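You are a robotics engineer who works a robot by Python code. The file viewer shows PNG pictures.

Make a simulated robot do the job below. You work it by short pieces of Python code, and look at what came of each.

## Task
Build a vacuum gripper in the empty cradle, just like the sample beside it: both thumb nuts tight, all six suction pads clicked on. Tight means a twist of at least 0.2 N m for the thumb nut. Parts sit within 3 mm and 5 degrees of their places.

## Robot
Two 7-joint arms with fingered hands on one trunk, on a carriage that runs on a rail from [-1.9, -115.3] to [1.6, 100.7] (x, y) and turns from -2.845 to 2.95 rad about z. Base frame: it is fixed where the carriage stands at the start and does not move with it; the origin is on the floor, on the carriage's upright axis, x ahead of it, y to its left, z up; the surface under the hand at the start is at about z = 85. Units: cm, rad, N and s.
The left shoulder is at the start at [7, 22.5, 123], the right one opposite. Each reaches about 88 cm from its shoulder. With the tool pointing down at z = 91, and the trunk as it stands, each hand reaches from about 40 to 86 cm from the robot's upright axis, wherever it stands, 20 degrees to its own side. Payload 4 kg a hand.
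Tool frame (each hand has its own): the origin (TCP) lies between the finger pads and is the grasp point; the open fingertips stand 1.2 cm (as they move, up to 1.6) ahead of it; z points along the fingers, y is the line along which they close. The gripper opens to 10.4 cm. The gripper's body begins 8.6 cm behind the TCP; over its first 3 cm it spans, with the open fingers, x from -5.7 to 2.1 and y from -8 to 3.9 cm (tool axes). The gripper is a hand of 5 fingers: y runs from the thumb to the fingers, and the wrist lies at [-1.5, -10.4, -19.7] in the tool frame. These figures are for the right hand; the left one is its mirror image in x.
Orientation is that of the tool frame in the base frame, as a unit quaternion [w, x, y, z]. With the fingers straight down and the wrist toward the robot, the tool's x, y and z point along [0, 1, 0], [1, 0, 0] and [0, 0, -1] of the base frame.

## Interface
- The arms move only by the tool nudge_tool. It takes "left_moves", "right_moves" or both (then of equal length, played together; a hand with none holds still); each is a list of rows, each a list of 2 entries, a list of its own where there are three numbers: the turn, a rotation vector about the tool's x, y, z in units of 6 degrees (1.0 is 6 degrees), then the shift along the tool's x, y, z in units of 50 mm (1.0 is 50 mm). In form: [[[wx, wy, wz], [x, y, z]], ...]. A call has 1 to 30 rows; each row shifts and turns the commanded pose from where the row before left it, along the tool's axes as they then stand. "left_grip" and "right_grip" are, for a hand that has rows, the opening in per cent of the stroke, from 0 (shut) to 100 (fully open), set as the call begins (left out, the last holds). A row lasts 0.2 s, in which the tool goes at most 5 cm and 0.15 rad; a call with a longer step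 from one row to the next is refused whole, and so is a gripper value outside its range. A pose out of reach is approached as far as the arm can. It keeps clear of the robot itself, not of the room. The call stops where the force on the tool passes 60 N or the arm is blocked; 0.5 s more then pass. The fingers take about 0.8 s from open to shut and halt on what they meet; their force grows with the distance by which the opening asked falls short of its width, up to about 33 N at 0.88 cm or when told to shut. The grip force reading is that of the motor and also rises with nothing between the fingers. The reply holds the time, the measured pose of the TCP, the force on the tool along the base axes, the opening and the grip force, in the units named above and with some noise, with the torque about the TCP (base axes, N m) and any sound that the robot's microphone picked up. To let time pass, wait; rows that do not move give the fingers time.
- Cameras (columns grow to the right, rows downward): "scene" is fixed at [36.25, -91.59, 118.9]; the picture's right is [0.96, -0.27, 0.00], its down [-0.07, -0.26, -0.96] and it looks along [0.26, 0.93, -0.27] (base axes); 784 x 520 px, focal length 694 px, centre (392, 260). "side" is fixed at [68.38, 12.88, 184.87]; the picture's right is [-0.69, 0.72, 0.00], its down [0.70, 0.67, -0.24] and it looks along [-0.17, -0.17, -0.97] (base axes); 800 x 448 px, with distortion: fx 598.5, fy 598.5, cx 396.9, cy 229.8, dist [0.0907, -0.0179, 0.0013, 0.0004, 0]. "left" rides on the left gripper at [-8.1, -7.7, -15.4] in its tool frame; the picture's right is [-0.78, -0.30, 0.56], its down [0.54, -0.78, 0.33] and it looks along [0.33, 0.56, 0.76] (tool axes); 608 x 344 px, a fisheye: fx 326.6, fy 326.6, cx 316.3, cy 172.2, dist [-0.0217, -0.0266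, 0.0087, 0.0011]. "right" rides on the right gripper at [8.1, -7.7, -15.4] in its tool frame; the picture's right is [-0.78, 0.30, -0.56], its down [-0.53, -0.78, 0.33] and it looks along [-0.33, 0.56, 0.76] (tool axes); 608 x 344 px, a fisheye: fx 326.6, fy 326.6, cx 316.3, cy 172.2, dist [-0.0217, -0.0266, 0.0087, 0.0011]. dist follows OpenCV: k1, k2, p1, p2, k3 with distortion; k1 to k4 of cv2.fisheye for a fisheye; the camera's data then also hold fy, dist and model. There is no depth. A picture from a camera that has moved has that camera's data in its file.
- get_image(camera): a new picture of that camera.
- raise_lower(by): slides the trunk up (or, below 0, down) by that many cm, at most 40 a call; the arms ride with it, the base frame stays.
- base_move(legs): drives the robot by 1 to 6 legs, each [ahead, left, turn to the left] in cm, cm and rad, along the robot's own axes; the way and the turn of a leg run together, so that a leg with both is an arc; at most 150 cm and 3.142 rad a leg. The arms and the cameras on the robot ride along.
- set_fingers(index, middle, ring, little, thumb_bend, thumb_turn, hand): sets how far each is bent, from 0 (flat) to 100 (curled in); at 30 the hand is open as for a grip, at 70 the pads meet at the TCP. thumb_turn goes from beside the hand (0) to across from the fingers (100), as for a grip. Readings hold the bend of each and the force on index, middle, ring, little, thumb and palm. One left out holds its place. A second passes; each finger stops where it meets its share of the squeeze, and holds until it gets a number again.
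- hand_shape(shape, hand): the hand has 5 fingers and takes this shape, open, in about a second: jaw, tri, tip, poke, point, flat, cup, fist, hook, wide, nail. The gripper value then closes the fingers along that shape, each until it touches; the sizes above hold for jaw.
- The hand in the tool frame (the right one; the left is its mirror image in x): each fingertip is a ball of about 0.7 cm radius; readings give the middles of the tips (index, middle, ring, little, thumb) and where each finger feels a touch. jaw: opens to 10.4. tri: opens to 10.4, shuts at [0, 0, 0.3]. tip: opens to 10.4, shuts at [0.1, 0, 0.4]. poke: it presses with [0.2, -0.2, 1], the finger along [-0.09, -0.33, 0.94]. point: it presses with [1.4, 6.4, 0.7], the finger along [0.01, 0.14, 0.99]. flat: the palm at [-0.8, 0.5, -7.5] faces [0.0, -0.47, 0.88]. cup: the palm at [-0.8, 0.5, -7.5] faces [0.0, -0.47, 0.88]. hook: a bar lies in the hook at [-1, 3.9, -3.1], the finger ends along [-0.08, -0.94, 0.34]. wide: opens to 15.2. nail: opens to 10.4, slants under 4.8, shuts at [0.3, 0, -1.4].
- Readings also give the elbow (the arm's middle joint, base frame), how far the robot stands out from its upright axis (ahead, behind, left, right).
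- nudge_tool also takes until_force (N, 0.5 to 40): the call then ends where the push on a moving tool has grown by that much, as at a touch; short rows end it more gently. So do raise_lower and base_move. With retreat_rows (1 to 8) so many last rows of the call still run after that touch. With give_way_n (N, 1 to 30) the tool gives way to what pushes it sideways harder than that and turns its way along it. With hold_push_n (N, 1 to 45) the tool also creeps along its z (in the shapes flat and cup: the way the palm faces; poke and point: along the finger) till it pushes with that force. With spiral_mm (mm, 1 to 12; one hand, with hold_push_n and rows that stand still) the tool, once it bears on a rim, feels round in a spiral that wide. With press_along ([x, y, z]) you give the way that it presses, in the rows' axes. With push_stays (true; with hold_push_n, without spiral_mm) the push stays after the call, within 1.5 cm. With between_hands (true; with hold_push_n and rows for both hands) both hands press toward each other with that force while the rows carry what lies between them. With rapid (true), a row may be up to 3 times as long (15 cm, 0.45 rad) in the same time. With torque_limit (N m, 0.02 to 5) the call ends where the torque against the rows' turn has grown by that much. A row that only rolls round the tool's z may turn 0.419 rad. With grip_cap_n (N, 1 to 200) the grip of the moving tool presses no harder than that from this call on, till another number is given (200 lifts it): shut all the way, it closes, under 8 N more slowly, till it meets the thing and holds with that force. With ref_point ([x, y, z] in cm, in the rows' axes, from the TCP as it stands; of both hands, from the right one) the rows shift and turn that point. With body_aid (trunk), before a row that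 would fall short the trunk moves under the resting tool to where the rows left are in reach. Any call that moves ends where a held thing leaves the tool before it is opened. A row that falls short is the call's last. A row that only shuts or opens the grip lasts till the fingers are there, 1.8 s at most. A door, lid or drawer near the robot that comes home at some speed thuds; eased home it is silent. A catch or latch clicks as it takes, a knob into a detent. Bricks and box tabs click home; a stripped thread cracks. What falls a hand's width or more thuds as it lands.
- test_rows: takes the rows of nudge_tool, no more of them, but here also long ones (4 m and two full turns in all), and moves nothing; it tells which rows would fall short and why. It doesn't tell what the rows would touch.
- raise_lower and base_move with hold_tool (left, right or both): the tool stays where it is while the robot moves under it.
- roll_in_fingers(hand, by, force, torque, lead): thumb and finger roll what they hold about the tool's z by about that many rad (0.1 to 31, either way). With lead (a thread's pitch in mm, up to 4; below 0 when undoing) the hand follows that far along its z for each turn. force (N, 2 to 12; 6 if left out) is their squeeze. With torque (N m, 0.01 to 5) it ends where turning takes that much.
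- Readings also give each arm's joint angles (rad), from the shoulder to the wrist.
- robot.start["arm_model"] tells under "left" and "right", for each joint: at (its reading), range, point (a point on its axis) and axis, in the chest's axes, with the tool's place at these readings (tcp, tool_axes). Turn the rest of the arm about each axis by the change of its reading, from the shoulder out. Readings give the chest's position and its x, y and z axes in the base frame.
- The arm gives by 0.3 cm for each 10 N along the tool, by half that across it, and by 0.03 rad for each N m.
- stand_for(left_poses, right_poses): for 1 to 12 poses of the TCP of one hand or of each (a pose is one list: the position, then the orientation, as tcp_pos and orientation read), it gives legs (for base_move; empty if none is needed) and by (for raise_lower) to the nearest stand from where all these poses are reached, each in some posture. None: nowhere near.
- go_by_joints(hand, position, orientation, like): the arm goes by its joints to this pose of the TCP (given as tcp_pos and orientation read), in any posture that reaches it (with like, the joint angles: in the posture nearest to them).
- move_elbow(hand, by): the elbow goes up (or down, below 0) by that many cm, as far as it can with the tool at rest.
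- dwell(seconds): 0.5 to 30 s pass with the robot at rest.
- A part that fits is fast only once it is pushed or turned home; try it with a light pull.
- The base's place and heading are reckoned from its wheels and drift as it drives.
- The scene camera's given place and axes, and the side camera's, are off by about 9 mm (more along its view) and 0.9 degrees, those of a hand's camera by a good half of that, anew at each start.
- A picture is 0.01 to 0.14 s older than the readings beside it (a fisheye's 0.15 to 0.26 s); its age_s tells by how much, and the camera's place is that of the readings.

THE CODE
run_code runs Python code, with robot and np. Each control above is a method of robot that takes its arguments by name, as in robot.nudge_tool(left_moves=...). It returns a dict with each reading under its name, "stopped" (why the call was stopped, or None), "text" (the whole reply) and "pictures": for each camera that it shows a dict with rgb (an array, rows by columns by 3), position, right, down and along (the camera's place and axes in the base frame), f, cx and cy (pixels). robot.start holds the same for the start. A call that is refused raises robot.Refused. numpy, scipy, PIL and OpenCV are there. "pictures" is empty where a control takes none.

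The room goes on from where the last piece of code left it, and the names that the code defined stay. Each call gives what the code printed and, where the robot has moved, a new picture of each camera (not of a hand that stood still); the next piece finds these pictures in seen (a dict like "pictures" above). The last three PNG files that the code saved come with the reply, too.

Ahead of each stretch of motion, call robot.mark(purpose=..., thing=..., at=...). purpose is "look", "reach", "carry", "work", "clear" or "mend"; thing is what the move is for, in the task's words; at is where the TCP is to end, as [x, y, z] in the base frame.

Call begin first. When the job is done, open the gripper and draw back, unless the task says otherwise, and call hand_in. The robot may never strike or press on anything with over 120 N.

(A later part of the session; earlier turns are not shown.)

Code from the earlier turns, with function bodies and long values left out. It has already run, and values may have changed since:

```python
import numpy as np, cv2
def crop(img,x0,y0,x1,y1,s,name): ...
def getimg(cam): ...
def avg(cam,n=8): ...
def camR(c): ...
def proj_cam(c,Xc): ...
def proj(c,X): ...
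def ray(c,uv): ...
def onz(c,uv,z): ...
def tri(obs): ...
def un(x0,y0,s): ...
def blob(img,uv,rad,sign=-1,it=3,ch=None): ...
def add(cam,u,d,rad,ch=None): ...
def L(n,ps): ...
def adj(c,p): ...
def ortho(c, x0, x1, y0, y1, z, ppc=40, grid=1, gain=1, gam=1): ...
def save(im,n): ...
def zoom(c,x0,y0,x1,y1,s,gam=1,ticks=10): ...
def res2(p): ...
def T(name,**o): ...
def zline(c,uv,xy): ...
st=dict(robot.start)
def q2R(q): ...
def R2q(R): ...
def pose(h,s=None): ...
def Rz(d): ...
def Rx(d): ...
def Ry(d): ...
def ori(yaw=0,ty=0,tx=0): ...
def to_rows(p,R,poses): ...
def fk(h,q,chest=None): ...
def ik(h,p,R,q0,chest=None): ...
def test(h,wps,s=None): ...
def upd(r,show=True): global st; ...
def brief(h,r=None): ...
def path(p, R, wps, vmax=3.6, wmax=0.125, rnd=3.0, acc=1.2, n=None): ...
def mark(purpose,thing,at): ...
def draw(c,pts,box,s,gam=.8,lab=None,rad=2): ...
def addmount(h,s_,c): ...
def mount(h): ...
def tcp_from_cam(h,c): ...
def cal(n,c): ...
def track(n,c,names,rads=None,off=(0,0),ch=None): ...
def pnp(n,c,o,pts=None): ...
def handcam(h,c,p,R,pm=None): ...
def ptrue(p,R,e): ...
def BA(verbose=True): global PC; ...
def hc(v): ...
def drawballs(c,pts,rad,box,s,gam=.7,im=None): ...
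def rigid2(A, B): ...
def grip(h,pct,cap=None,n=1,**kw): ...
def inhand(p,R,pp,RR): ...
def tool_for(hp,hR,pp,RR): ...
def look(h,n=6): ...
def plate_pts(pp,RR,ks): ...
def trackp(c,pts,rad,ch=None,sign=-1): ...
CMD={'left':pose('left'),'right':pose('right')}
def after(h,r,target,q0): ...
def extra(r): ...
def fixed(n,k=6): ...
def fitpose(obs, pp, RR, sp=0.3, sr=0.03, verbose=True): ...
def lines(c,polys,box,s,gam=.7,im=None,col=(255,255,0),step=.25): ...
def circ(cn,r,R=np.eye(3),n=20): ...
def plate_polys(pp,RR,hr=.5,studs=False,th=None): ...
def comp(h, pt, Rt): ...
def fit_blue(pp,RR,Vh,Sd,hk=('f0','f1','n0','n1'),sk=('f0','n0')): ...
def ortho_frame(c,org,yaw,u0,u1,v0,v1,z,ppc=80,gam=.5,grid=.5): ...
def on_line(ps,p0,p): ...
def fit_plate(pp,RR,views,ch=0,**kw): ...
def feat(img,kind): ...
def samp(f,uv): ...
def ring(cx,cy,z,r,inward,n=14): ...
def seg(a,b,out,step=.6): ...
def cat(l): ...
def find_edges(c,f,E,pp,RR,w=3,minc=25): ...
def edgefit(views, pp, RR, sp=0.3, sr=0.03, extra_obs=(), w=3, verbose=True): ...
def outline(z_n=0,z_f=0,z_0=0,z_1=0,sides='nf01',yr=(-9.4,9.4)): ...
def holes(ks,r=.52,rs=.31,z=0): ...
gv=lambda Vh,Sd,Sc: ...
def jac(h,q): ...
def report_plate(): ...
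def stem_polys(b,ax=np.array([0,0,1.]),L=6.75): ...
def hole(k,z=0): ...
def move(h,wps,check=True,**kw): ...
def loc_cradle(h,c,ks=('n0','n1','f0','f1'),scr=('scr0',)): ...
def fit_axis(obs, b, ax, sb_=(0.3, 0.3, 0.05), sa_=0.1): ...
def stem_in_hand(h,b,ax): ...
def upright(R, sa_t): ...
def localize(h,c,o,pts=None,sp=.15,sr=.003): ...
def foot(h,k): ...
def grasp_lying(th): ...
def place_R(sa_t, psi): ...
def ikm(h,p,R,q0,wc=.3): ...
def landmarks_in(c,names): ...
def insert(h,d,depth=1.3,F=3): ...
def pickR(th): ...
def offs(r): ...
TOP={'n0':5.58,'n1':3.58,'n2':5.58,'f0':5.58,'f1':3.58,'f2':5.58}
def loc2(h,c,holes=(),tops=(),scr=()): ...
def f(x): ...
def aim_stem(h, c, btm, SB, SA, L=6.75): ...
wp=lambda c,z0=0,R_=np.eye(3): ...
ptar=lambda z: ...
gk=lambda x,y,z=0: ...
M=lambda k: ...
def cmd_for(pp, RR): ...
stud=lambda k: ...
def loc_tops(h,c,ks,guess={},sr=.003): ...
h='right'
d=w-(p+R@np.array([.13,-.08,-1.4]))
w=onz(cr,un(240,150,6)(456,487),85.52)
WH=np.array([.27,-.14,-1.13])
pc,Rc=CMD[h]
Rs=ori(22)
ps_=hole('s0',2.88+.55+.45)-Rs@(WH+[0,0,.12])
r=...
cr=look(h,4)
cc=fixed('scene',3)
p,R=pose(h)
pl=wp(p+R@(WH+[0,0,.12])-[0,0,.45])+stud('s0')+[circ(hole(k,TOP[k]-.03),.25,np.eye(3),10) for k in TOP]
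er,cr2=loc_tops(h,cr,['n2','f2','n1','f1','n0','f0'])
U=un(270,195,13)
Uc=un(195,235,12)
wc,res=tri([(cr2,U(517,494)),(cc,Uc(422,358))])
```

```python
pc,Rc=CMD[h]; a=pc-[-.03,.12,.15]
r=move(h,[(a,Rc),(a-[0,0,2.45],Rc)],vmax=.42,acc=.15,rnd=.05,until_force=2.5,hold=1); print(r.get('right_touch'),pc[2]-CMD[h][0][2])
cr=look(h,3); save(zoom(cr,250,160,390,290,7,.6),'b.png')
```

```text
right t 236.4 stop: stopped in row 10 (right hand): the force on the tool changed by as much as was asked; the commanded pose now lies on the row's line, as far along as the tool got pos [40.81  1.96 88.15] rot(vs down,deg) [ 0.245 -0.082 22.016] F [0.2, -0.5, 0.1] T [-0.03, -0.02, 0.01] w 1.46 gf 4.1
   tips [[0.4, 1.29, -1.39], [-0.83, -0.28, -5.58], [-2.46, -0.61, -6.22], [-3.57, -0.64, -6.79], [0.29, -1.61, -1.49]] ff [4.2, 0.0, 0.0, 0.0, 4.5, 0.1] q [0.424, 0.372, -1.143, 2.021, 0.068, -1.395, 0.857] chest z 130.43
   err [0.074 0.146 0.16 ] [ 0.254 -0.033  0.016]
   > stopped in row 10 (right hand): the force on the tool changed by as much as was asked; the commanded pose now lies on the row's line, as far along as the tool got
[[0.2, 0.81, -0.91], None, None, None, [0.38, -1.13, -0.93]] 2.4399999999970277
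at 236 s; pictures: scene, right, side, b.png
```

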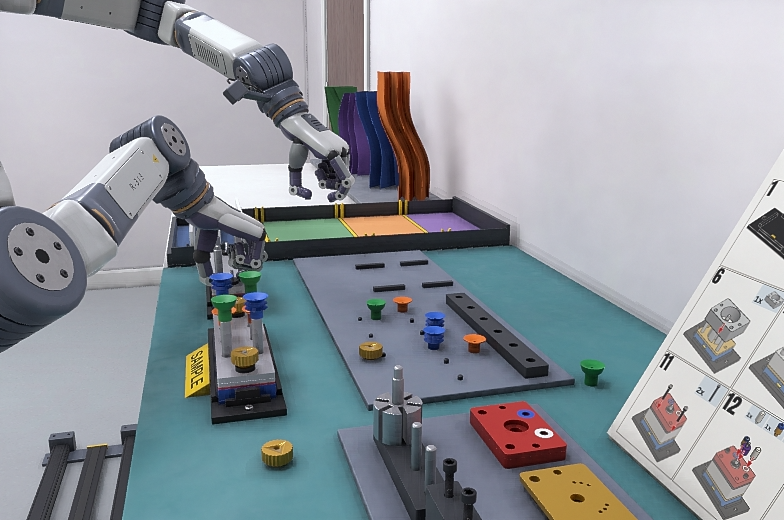

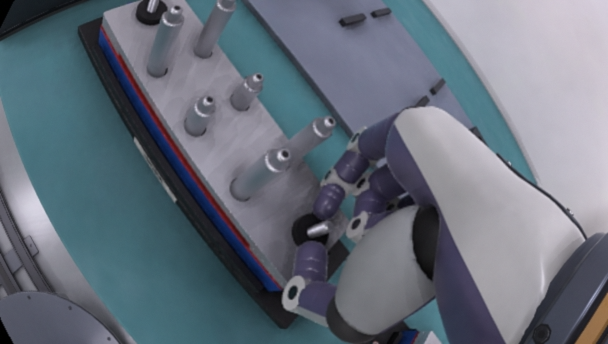

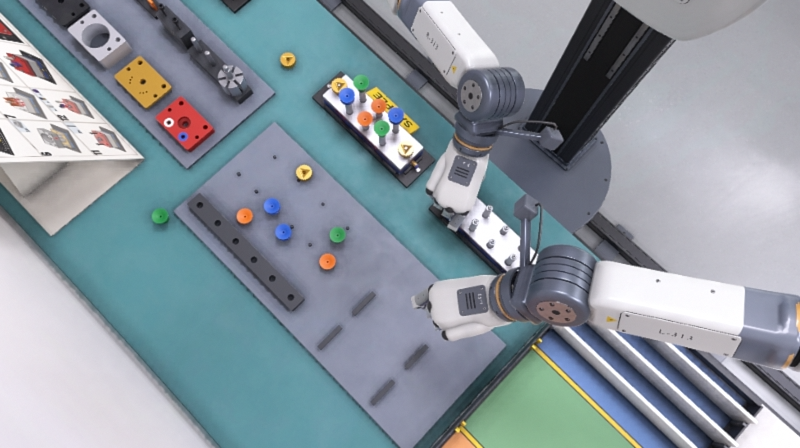

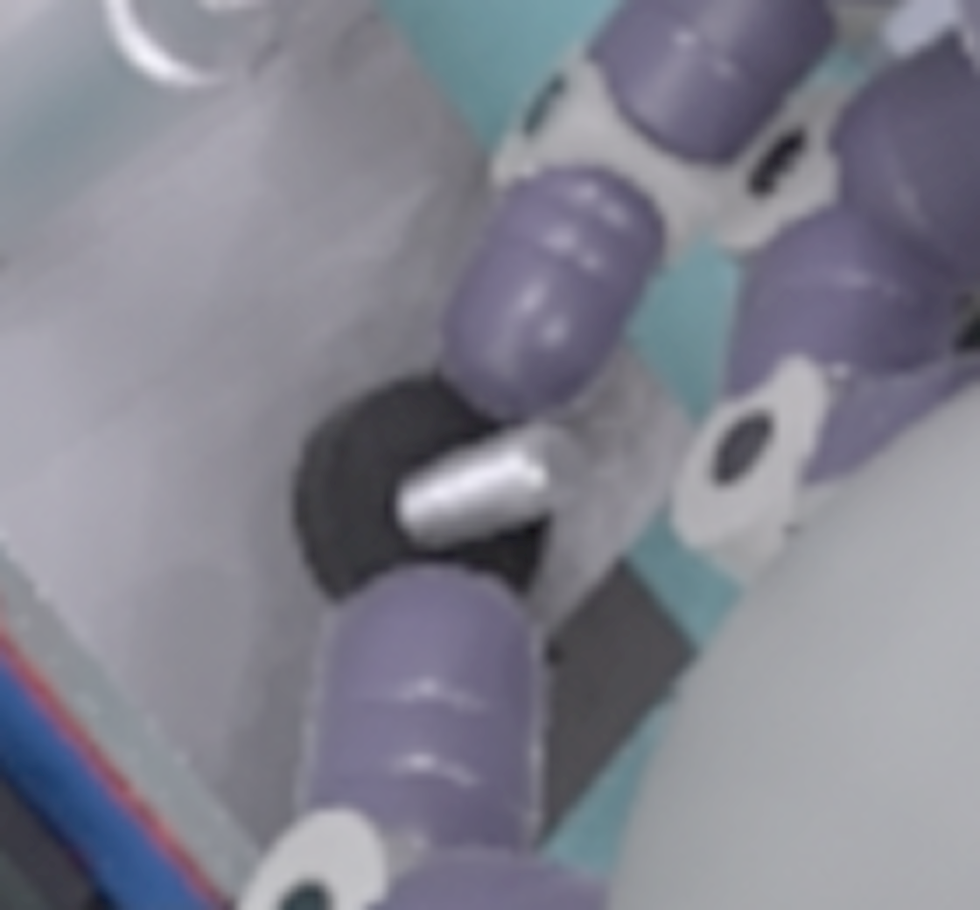

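```python
cs=fixed('side',8); cc=fixed('scene',8)
def yellow(c):
    im=c['rgb'].astype(float); return np.repeat(np.clip((im[...,0]+im[...,1])/2-im[...,2]+80,0,255)[...,None],3,2)
N=[]
for u,z in [((288,60),85.07),((304,173),85.87)]:
    uv=blob(yellow(cs),u,11,sign=1); n_=onz(cs,uv,z+1.1); n_[2]=z; N.append(n_); print(n_)
nutp=lambda b,R_=np.eye(3):[circ(b+R_@[0,0,z],r_,R_,24) for z,r_ in[(0,.7),(.4,1.3),(1.4,1.3)]]
pl=nutp(N[0])+nutp(N[1])
save(np.hstack([lines(cs,pl,(268,40,308,80),14),lines(cs,pl,(284,153,324,193),14)]),'a.png')
save(np.vstack([np.hstack([lines(cc,pl,(252,430,302,475),11),lines(cc,pl,(347,328,397,373),11),zoom(cc,220,340,270,385,11,.7)]),np.hstack([zoom(cc,252,430,302,475,11,.7),zoom(cc,347,328,397,373,11,.7),zoom(cc,220,340,270,385,11,.7)])]),'b.png')
```

```text
[ 41.423 -38.852  85.07 ]
[ 54.409 -21.263  85.87 ]
at 236 s; pictures: a.png, b.png
```

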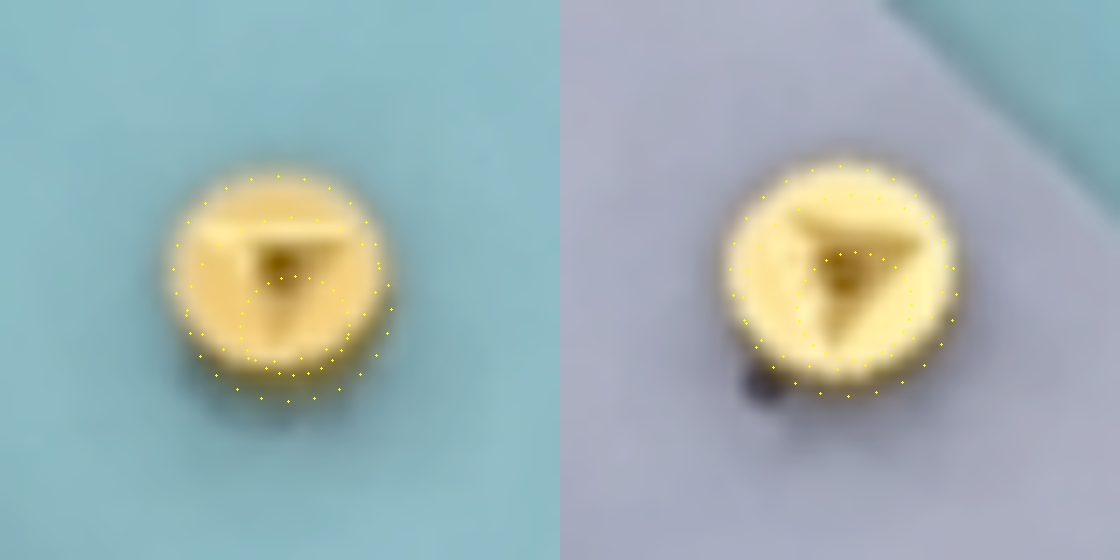

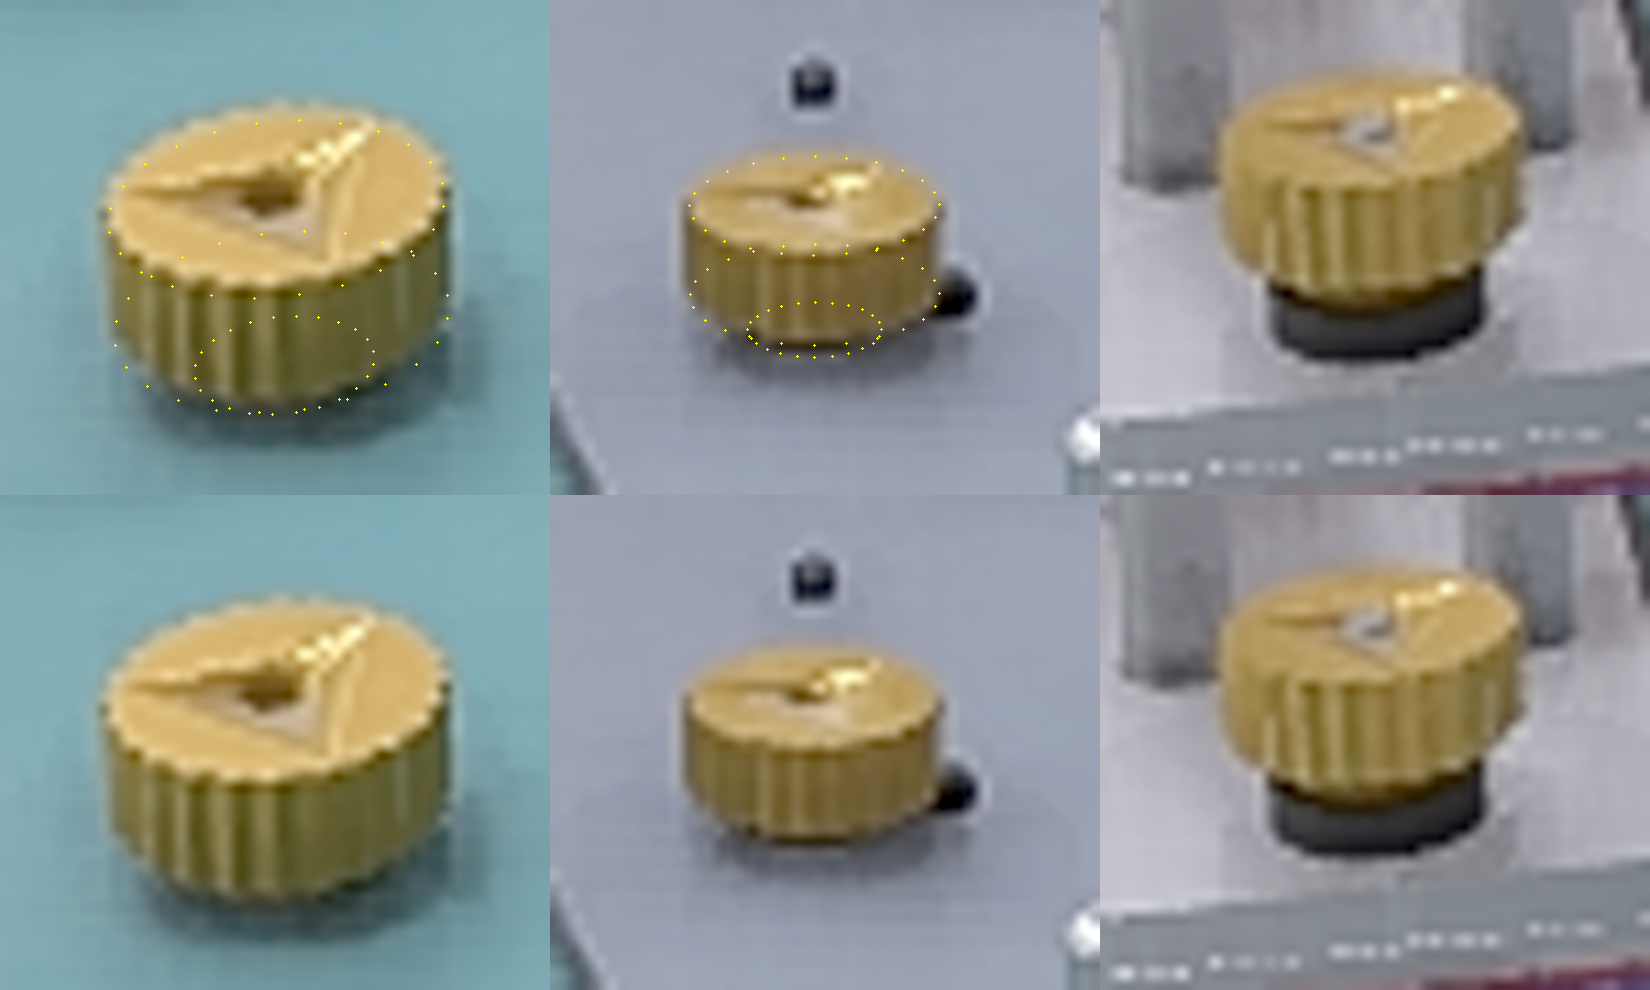

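```python
N[0]=np.array([41.43,-38.78,85.07]); N[1]=np.array([54.44,-21.2,85.87])
TPr=np.array([.08,-.05,.35])
pc,Rc=CMD[h]; Rn1=ori(5); gn=N[0]+[0,0,1.02]-Rn1@TPr
wps=[(np.array([42.5,-10,98.5]),ori(15)),(np.array([42,-33,98.]),ori(6)),(gn+[0,0,8],Rn1),(gn+[0,0,2.2],Rn1)]
print(test(h,[(pc+[0,0,8],Rc)]+wps+[(gn,Rn1)]))
mark('clear','washer',pc+[0,0,8])
r=grip(h,27)
r=move(h,[(pc+[0,0,4],Rc),(pc+[.5,-2.5,8.5],ori(20))],vmax=3.,rnd=2)
upd(robot.hand_shape(shape='tip',hand=h))
mark('reach','thumb nut',gn)
r=move(h,wps,grip=37,vmax=4.2,hold=2)
cr=look(h,5); p,R=pose(h); tips=[p+R@np.array(t) for t in st['right_fingertips']]
nutp=lambda b,R_=np.eye(3):[circ(b+R_@[0,0,z],r_,R_,24) for z,r_ in[(.5,1.32),(1.5,1.32)]]+[circ(b+R_@[0,0,1.45],.27,R_,10)]
im=lines(cr,nutp(N[0]),(220,150,400,320),6); save(drawballs(cr,[tips[0],tips[4]],.7,(220,150,400,320),6,im=im),'a.png')
```

```text
every row is in reach
right fingertips at the last pose, as now bent (base frame): [[42.8, -38.5, 87.8], [41.3, -39.8, 91.9], [41.1, -41.5, 92.6], [41.2, -42.6, 93.2], [39.9, -38.8, 87.9]]
right t 237.7 stop: None pos [40.82  1.96 88.12] rot(vs down,deg) [ 0.245 -0.245 22.016] F [-0.3, 0.1, 0.5] T [0.01, -0.02, 0.0] w 2.78 gf 0.0
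   tips [[0.3, 2.0, -1.39], [-0.8, -0.45, -4.72], [-2.49, -0.75, -5.8], [-3.63, -0.85, -6.34], [0.32, -2.21, -1.5]] ff [0.0, 0.0, 0.1, 0.0, 0.1, 0.0] q [0.424, 0.372, -1.143, 2.021, 0.066, -1.393, 0.857] chest z 130.43
right t 239.4 stop: None pos [41.54 -0.71 96.57] rot(vs down,deg) [ 0.407 -0.57  20.204] F [0.2, 0.1, 0.0] T [-0.03, 0.02, -0.01] w 2.78 gf 0.1
   tips [[0.3, 2.0, -1.39], [-0.77, -0.27, -4.74], [-2.55, -0.67, -5.53], [-3.61, -0.83, -6.08], [0.18, -2.17, -1.49]] ff [0.0, 0.1, 0.1, 0.0, 0.0, 0.1] q [0.506, 0.386, -1.021, 2.21, 0.199, -1.625, 0.82] chest z 130.43
   err [ 0.304 -0.024 -0.08 ] [ 0.498 -0.488  0.204]
right t 243.9 stop: None pos [ 41.52 -38.9   88.43] rot(vs down,deg) [ 0.324 -0.324  5.106] F [0.3, -0.3, -0.3] T [0.01, -0.03, -0.02] w 3.94 gf 0.1
   tips [[0.04, 2.58, 0.43], [-0.8, -0.34, -4.67], [-2.55, -0.67, -5.53], [-3.61, -0.83, -6.08], [0.0, -2.8, 0.36]] ff [0.0, 0.0, 0.0, 0.0, 0.1, 0.1] q [-0.131, 1.436, -0.548, 2.037, 0.476, -0.555, 0.986] chest z 130.4
   err [ 0.033 -0.045 -0.21 ] [ 0.338 -0.31   0.106]
   > left_mean force: [-0.04, 0.12, 0.18]
   > right_mean force: [0.31, 0.0, 0.22]
at 244 s; pictures: scene, right, side, a.png
```

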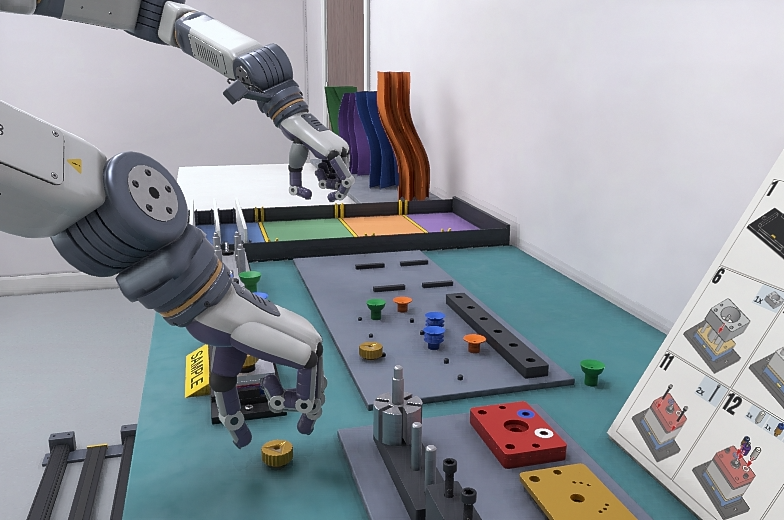

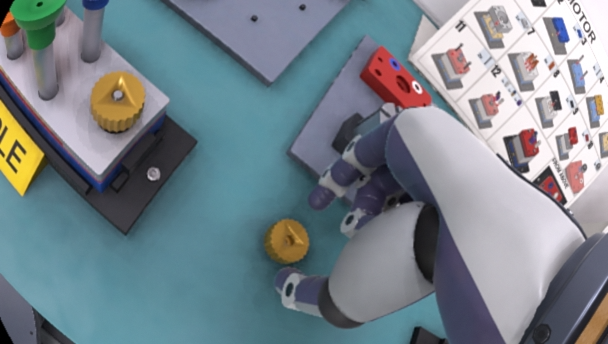

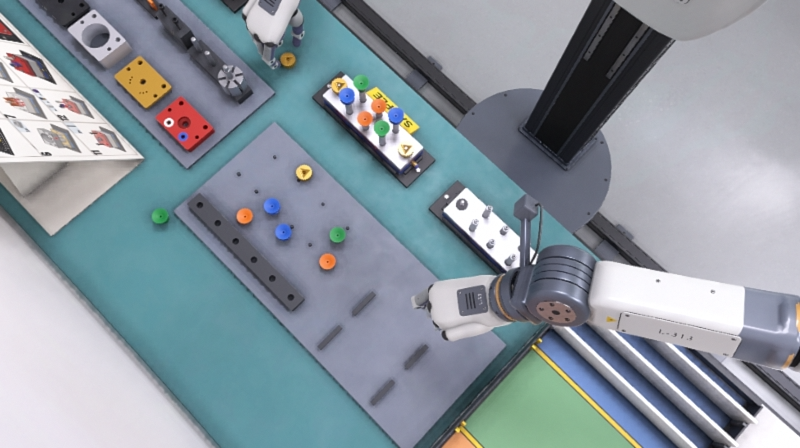

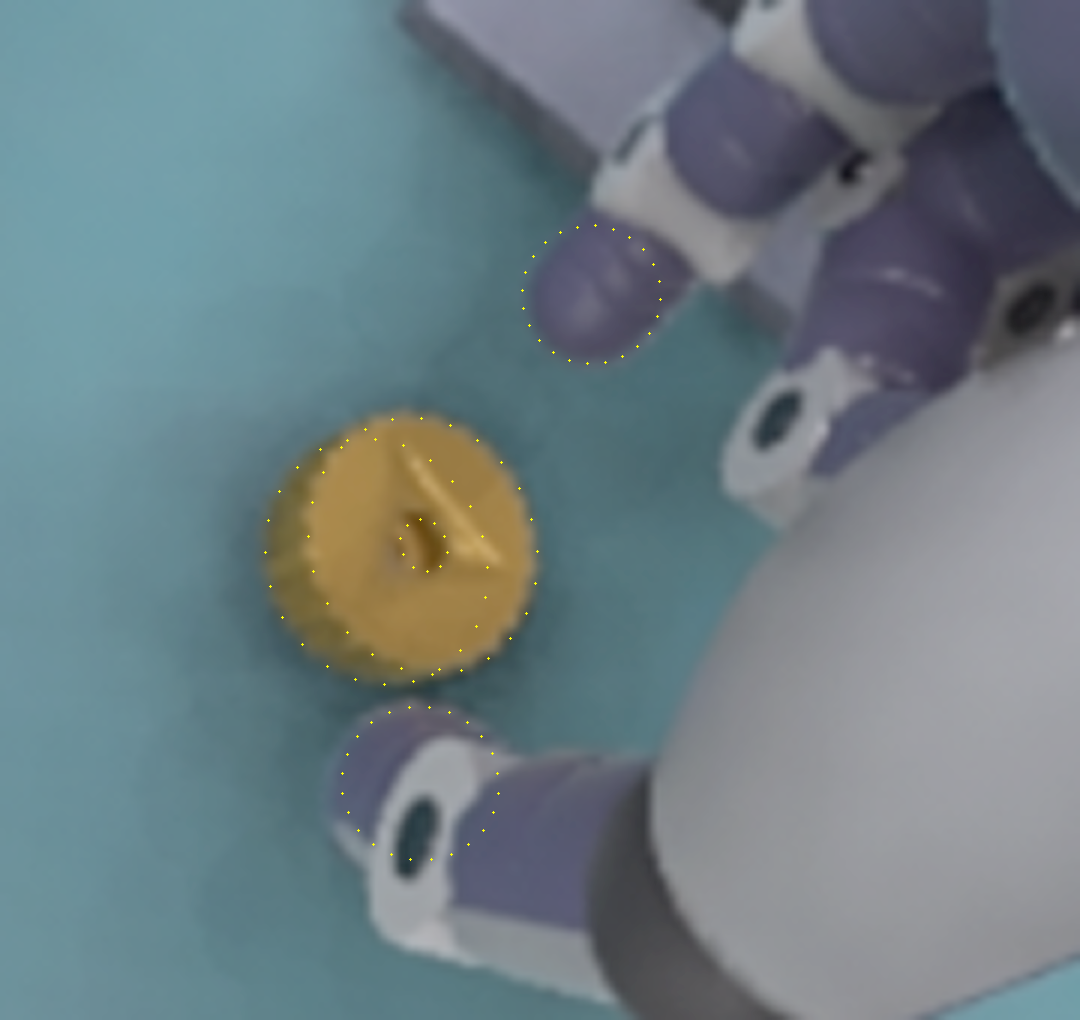

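```python
CMD[h]=pose(h); TPr=np.array([.03,-.04,.38]); gn=N[0]+[0,0,1.0]-Rn1@TPr
r=move(h,[(gn,Rn1)],vmax=.5,acc=.3,until_force=2.5); print(r.get('right_touch'))
r=grip(h,0,cap=7); print(r.get('right_touch'))
cr=look(h,4); p,R=pose(h); save(lines(cr,nutp(N[0]),(240,170,370,300),7),'a.png')
```

```text
right t 245.5 stop: None pos [ 41.51 -38.72  86.46] rot(vs down,deg) [ 0.081 -0.243  5.106] F [-0.8, -0.5, 0.6] T [0.0, -0.02, -0.02] w 3.94 gf 0.0
   tips [[0.04, 2.58, 0.43], [-0.8, -0.34, -4.67], [-2.55, -0.67, -5.53], [-3.61, -0.83, -6.08], [0.0, -2.8, 0.36]] ff [0.0, 0.0, 0.0, 0.0, 0.0, 0.0] q [-0.122, 1.37, -0.562, 2.0, 0.449, -0.567, 0.953] chest z 130.4
   err [0.038 0.086 0.01 ] [ 0.092 -0.239  0.106]
None
right t 247.1 stop: None pos [ 41.48 -38.72  86.47] rot(vs down,deg) [0.081 0.243 5.19 ] F [0.2, -0.7, 0.6] T [-0.03, 0.0, -0.03] w 2.39 gf 5.7
   tips [[-0.02, 1.99, 0.39], [-0.82, -0.28, -5.32], [-2.43, -0.71, -6.13], [-3.63, -0.77, -6.67], [0.01, -1.83, 0.25]] ff [4.0, 0.0, 0.0, 0.0, 4.1, 0.0] q [-0.112, 1.372, -0.569, 1.998, 0.469, -0.571, 0.937] chest z 130.4
[[-0.12, 1.51, 0.38], None, None, None, [-0.07, -1.11, 0.29]]
at 247 s; pictures: scene, right, side, a.png
```

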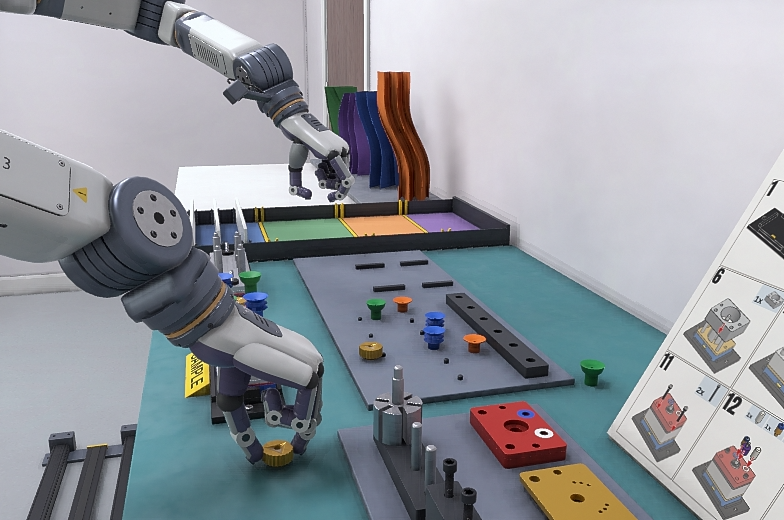

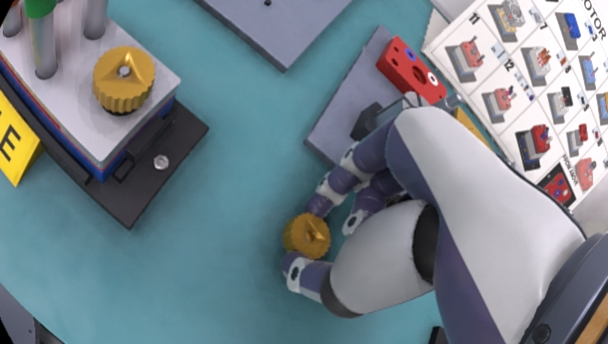

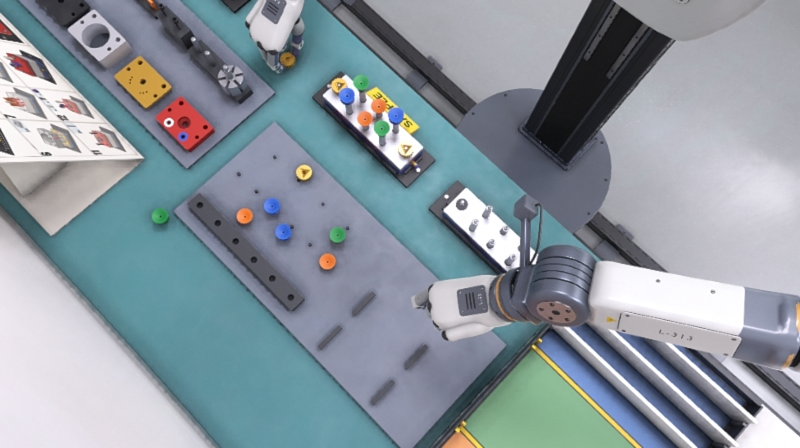

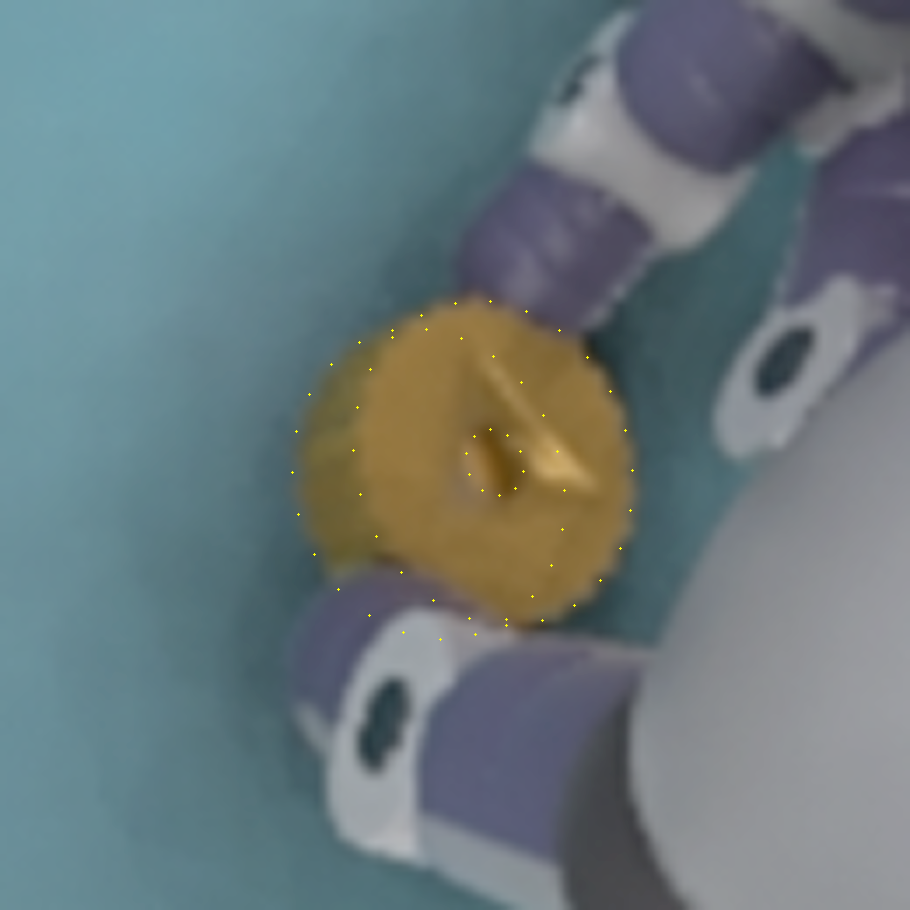

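```python
NH=R.T@(N[0]-p); print(NH); pc,Rc=CMD[h]
Rs=ori(20); ps_=hole('s0',2.88+.5)-Rs@NH
mark('carry','thumb nut',ps_-[0,0,.6])
r=move(h,[(pc+[0,.5,12.],Rc),(np.array([41.5,-18,99.]),ori(12)),(ps_+[0,-1,5.5],ori(19)),(ps_,Rs)],vmax=4.,acc=1.1,rnd=3.5,hold=2); print(r.get('right_touch'))
cr=look(h,5); cs=fixed('side',3); cc=fixed('scene',4); p,R=pose(h)
er,cr2=loc_tops(h,cr,['n2','f2','n1','f1','n0','f0']); pt,Rt=ptrue(*pose(h),er)
pl=nutp(pt+Rt@NH)+stud('s0')+wp(hole('s0',1.03)); print(pt+Rt@NH-hole('s0'))
save(lines(cr2,pl,(250,185,350,285),10),'a.png'); save(lines(cc,pl,(195,235,260,300),12),'c.png')
```

```text
[-0.057 -0.049  1.4  ]
right t 251.2 stop: None pos [40.6   2.3  92.38] rot(vs down,deg) [ 0.    0.   19.95] F [-0.6, 0.0, -0.6] T [0.03, 0.01, 0.0] w 2.34 gf 7.3
   tips [[-0.02, 1.86, 0.35], [-0.77, -0.23, -5.82], [-2.47, -0.52, -6.58], [-3.77, -0.55, -7.08], [0.01, -1.83, 0.25]] ff [5.3, 0.1, 0.1, 0.1, 5.5, 0.0] q [0.461, 0.325, -1.112, 2.101, 0.087, -1.553, 0.862] chest z 130.6
   err [ 0.099  0.097 -0.12 ] [ 0.    0.   -0.05]
   > left_mean force: [0.13, 0.17, -0.31]
   > right_mean force: [-0.06, 0.47, -1.21]
[[-0.13, 1.4, 0.43], None, None, None, [-0.02, -1.21, 0.23]]
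loc e [ 0.089 -0.013  0.003] [ 0.114 -0.143 -0.166] res [0.2 0.2 0.2 0.4 0.2 0.1]
[0.19  0.087 3.262]
at 251 s; pictures: scene, right, side, a.png, c.png
```

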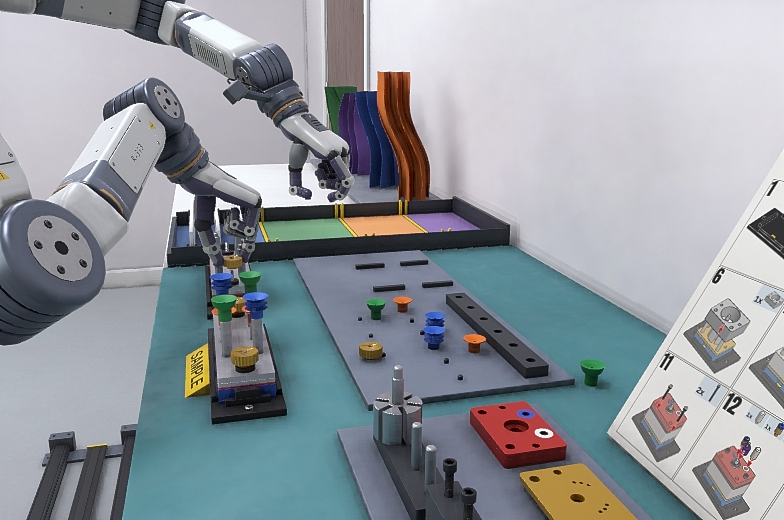

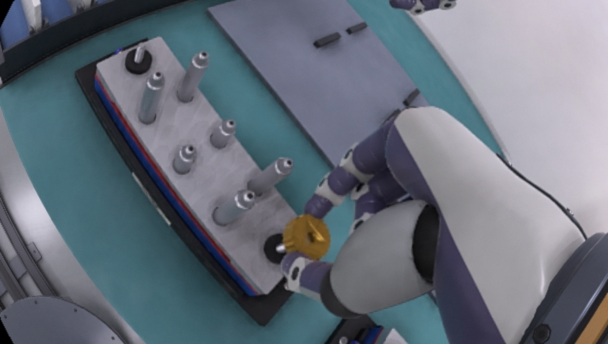

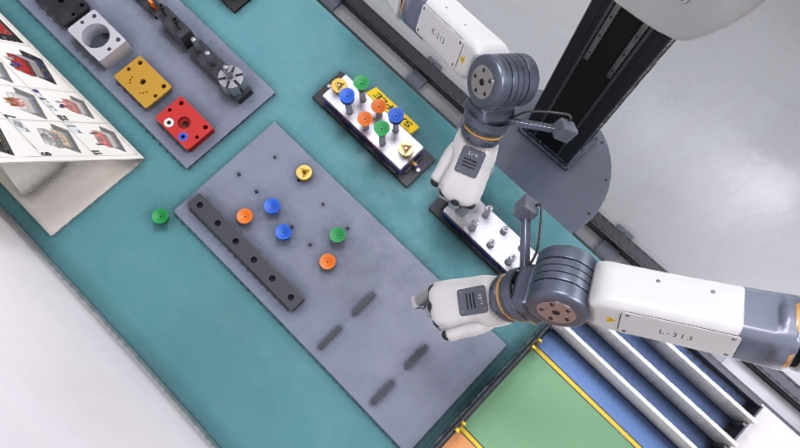

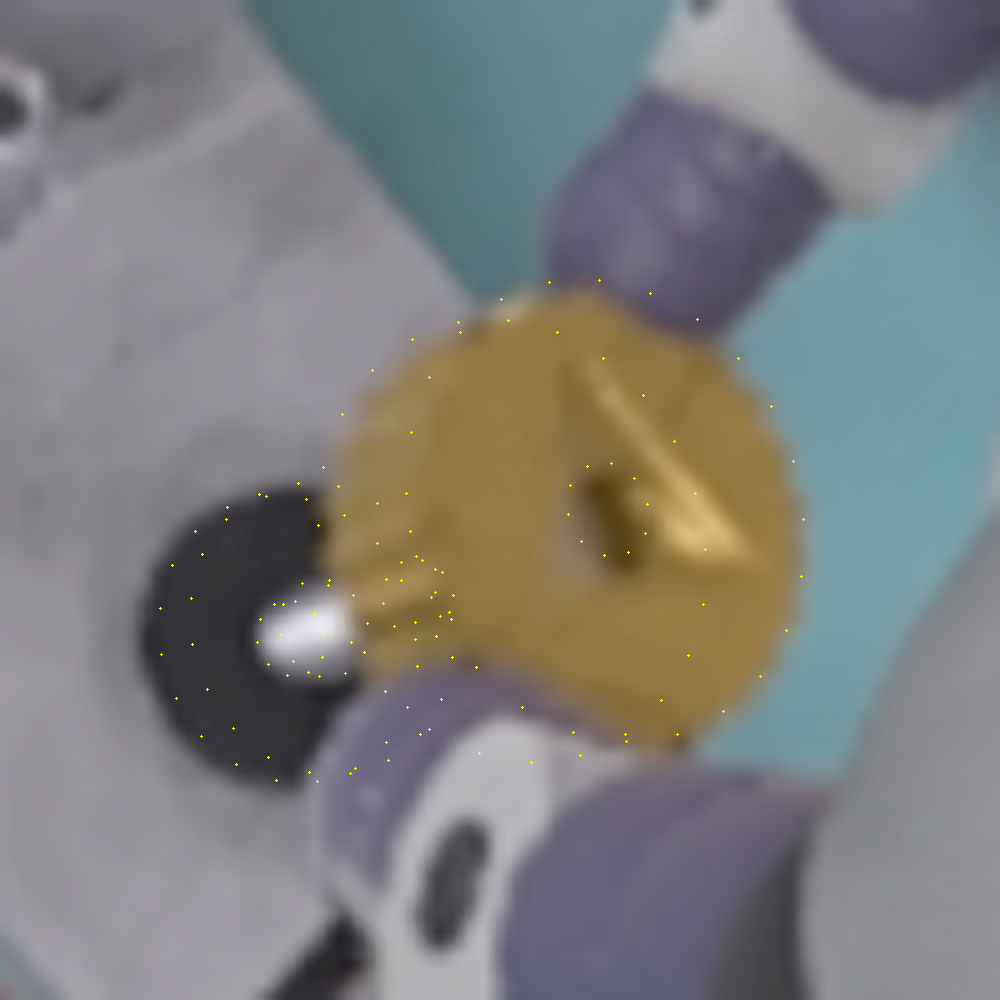

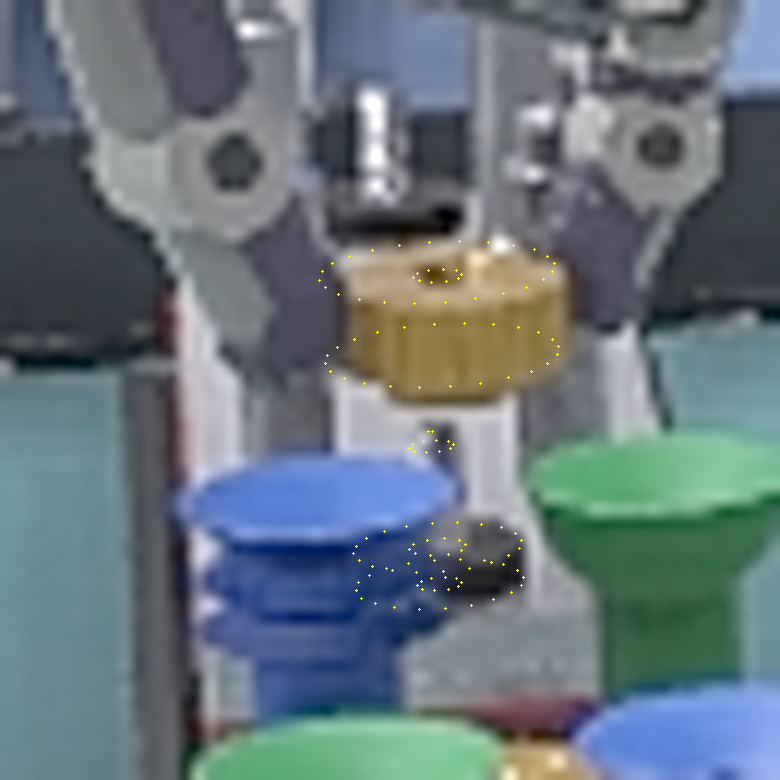

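```python
pc,Rc=CMD[h]; a=pc-[.19,.035,.1]
r=move(h,[(a,Rc),(a-[0,0,1.7],Rc)],vmax=.22,acc=.1,rnd=.04,until_force=2.5,hold=1); print(r.get('right_touch'),'nut bottom over gasket',3.26-(pc[2]-CMD[h][0][2]))
cr=look(h,4); cc=fixed('scene',4)
pl=nutp(hole('s0',3.26-(pc[2]-CMD[h][0][2])))
er,cr2=loc_tops(h,cr,['n2','f2','n1','f1','n0','f0'])
save(lines(cr2,pl,(250,185,350,285),9),'a.png'); save(lines(cc,pl,(195,235,260,300),12),'c.png')
```

```text
right t 254.0 stop: stopped in row 11 (right hand): the force on the tool changed by as much as was asked; the commanded pose now lies on the row's line, as far along as the tool got pos [40.37  2.3  91.09] rot(vs down,deg) [ 0.    -0.163 19.95 ] F [0.7, 1.7, 1.4] T [-0.01, -0.02, 0.02] w 2.3 gf 6.8
   tips [[0.07, 1.87, 0.37], [-0.77, -0.23, -5.82], [-2.47, -0.52, -6.58], [-3.77, -0.55, -7.08], [0.01, -1.83, 0.25]] ff [5.9, 0.1, 0.0, 0.0, 5.6, 0.0] q [0.44, 0.332, -1.122, 2.077, 0.063, -1.513, 0.867] chest z 130.6
   err [0.059 0.132 0.39 ] [ 0.028 -0.16  -0.05 ]
   > stopped in row 11 (right hand): the force on the tool changed by as much as was asked; the commanded pose now lies on the row's line, as far along as the tool got
[[-0.06, 1.47, 0.35], None, None, None, [-0.15, -1.17, 0.23]] nut bottom over gasket 1.8498720624679468
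loc e [ 0.146  0.002 -0.201] [ 0.131 -0.098 -0.225] res [0.3 0.2 0.2 0.2 0.1 0.1]
at 254 s; pictures: scene, right, side, a.png, c.png
```

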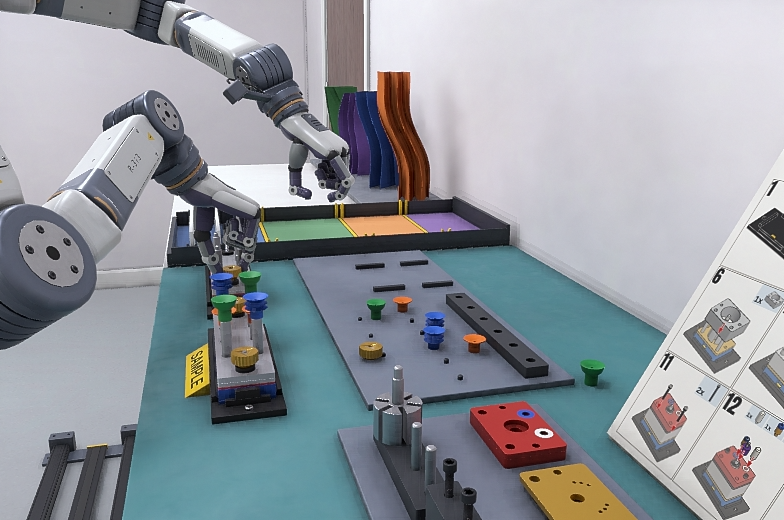

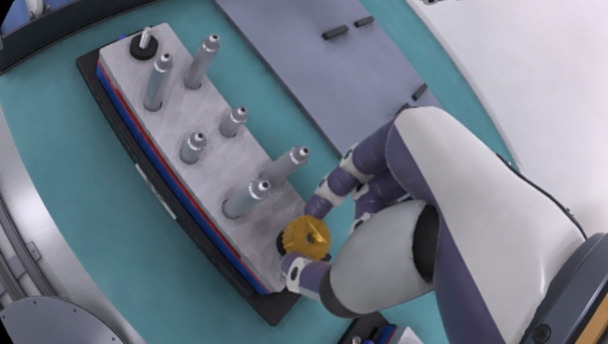

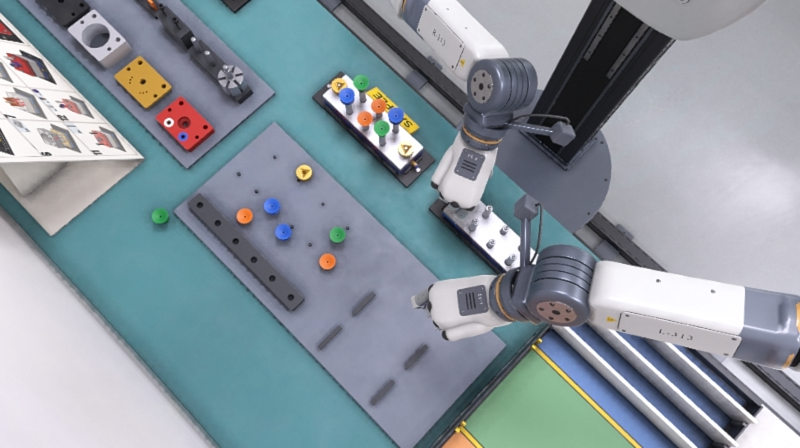

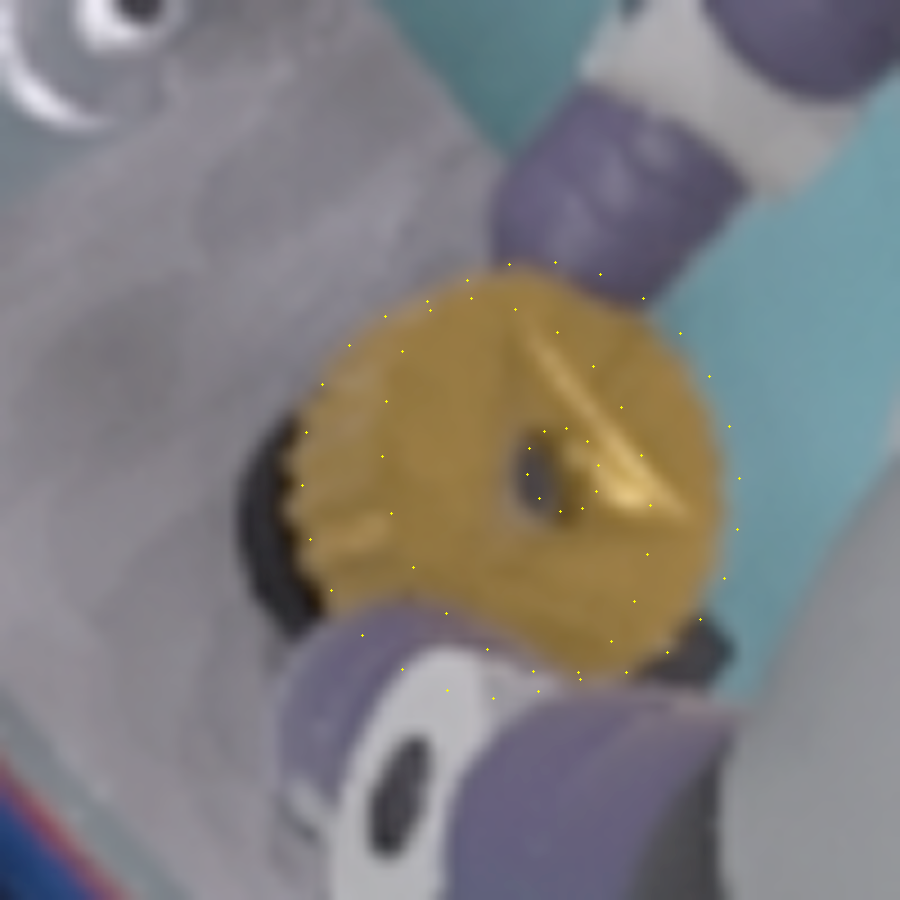

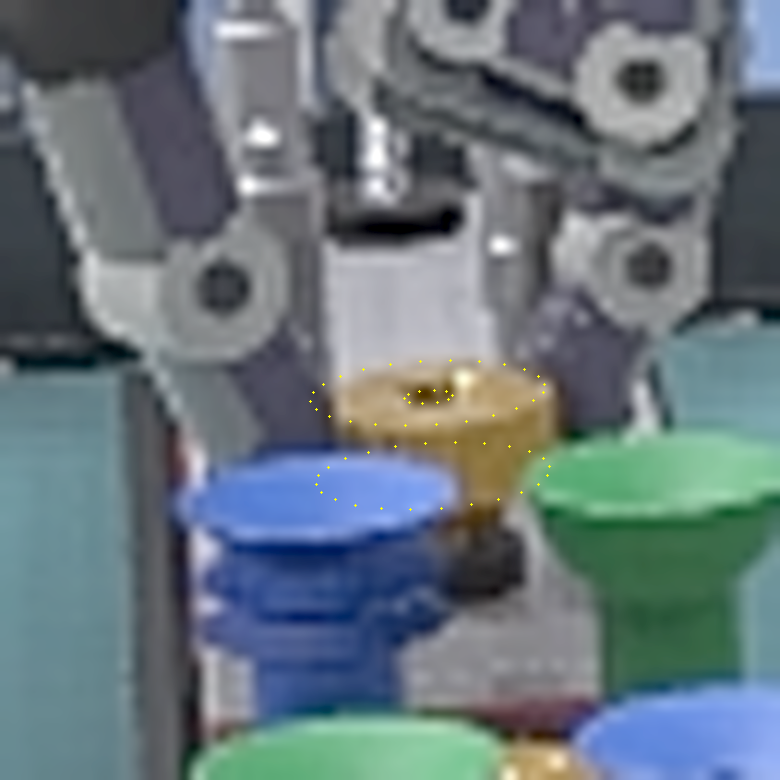

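```python
mark('work','thumb nut',pose(h)[0]-[0,0,.35])
z0=pose(h)[0][2]
r=upd(robot.roll_in_fingers(hand=h,by=31,torque=.3,lead=1.0,force=6)); brief(h); extra(r)
cr=look(h,4); cc=fixed('scene',4)
pl=nutp(hole('s0',1.48))
er,cr2=loc_tops(h,cr,['n1','f1','n0','f0'])
save(lines(cr2,pl,(250,185,350,285),9),'a.png'); save(lines(cc,pl,(195,235,260,300),12),'c.png')
```

```text
right t 339.8 stop: None pos [40.54  1.94 91.37] rot(vs down,deg) [  0.406   0.406 -10.139] F [0.4, 0.1, -0.5] T [-0.01, 0.02, 0.02] w 5.19 gf 0.0
   tips [[0.03, 3.25, 0.36], [-0.89, -0.36, -4.71], [-2.52, -0.75, -5.49], [-3.65, -0.79, -6.18], [0.01, -3.38, 0.29]] ff [0.0, 0.0, 0.0, 0.1, 0.1, 0.0] q [0.255, 0.082, -0.99, 2.004, -0.333, -1.799, 1.063] chest z 130.64
   > left_mean force: [-0.02, 0.1, -0.07]
   > right_mean force: [0.24, -0.44, -0.16]
   > fingers rolled: 22.637
   > strokes: 30
loc e [0.054 0.033 0.137] [-0.002 -0.105 -0.099] res [0.1 0.2 0.7 0.1]
at 340 s; pictures: scene, right, side, a.png, c.png
```

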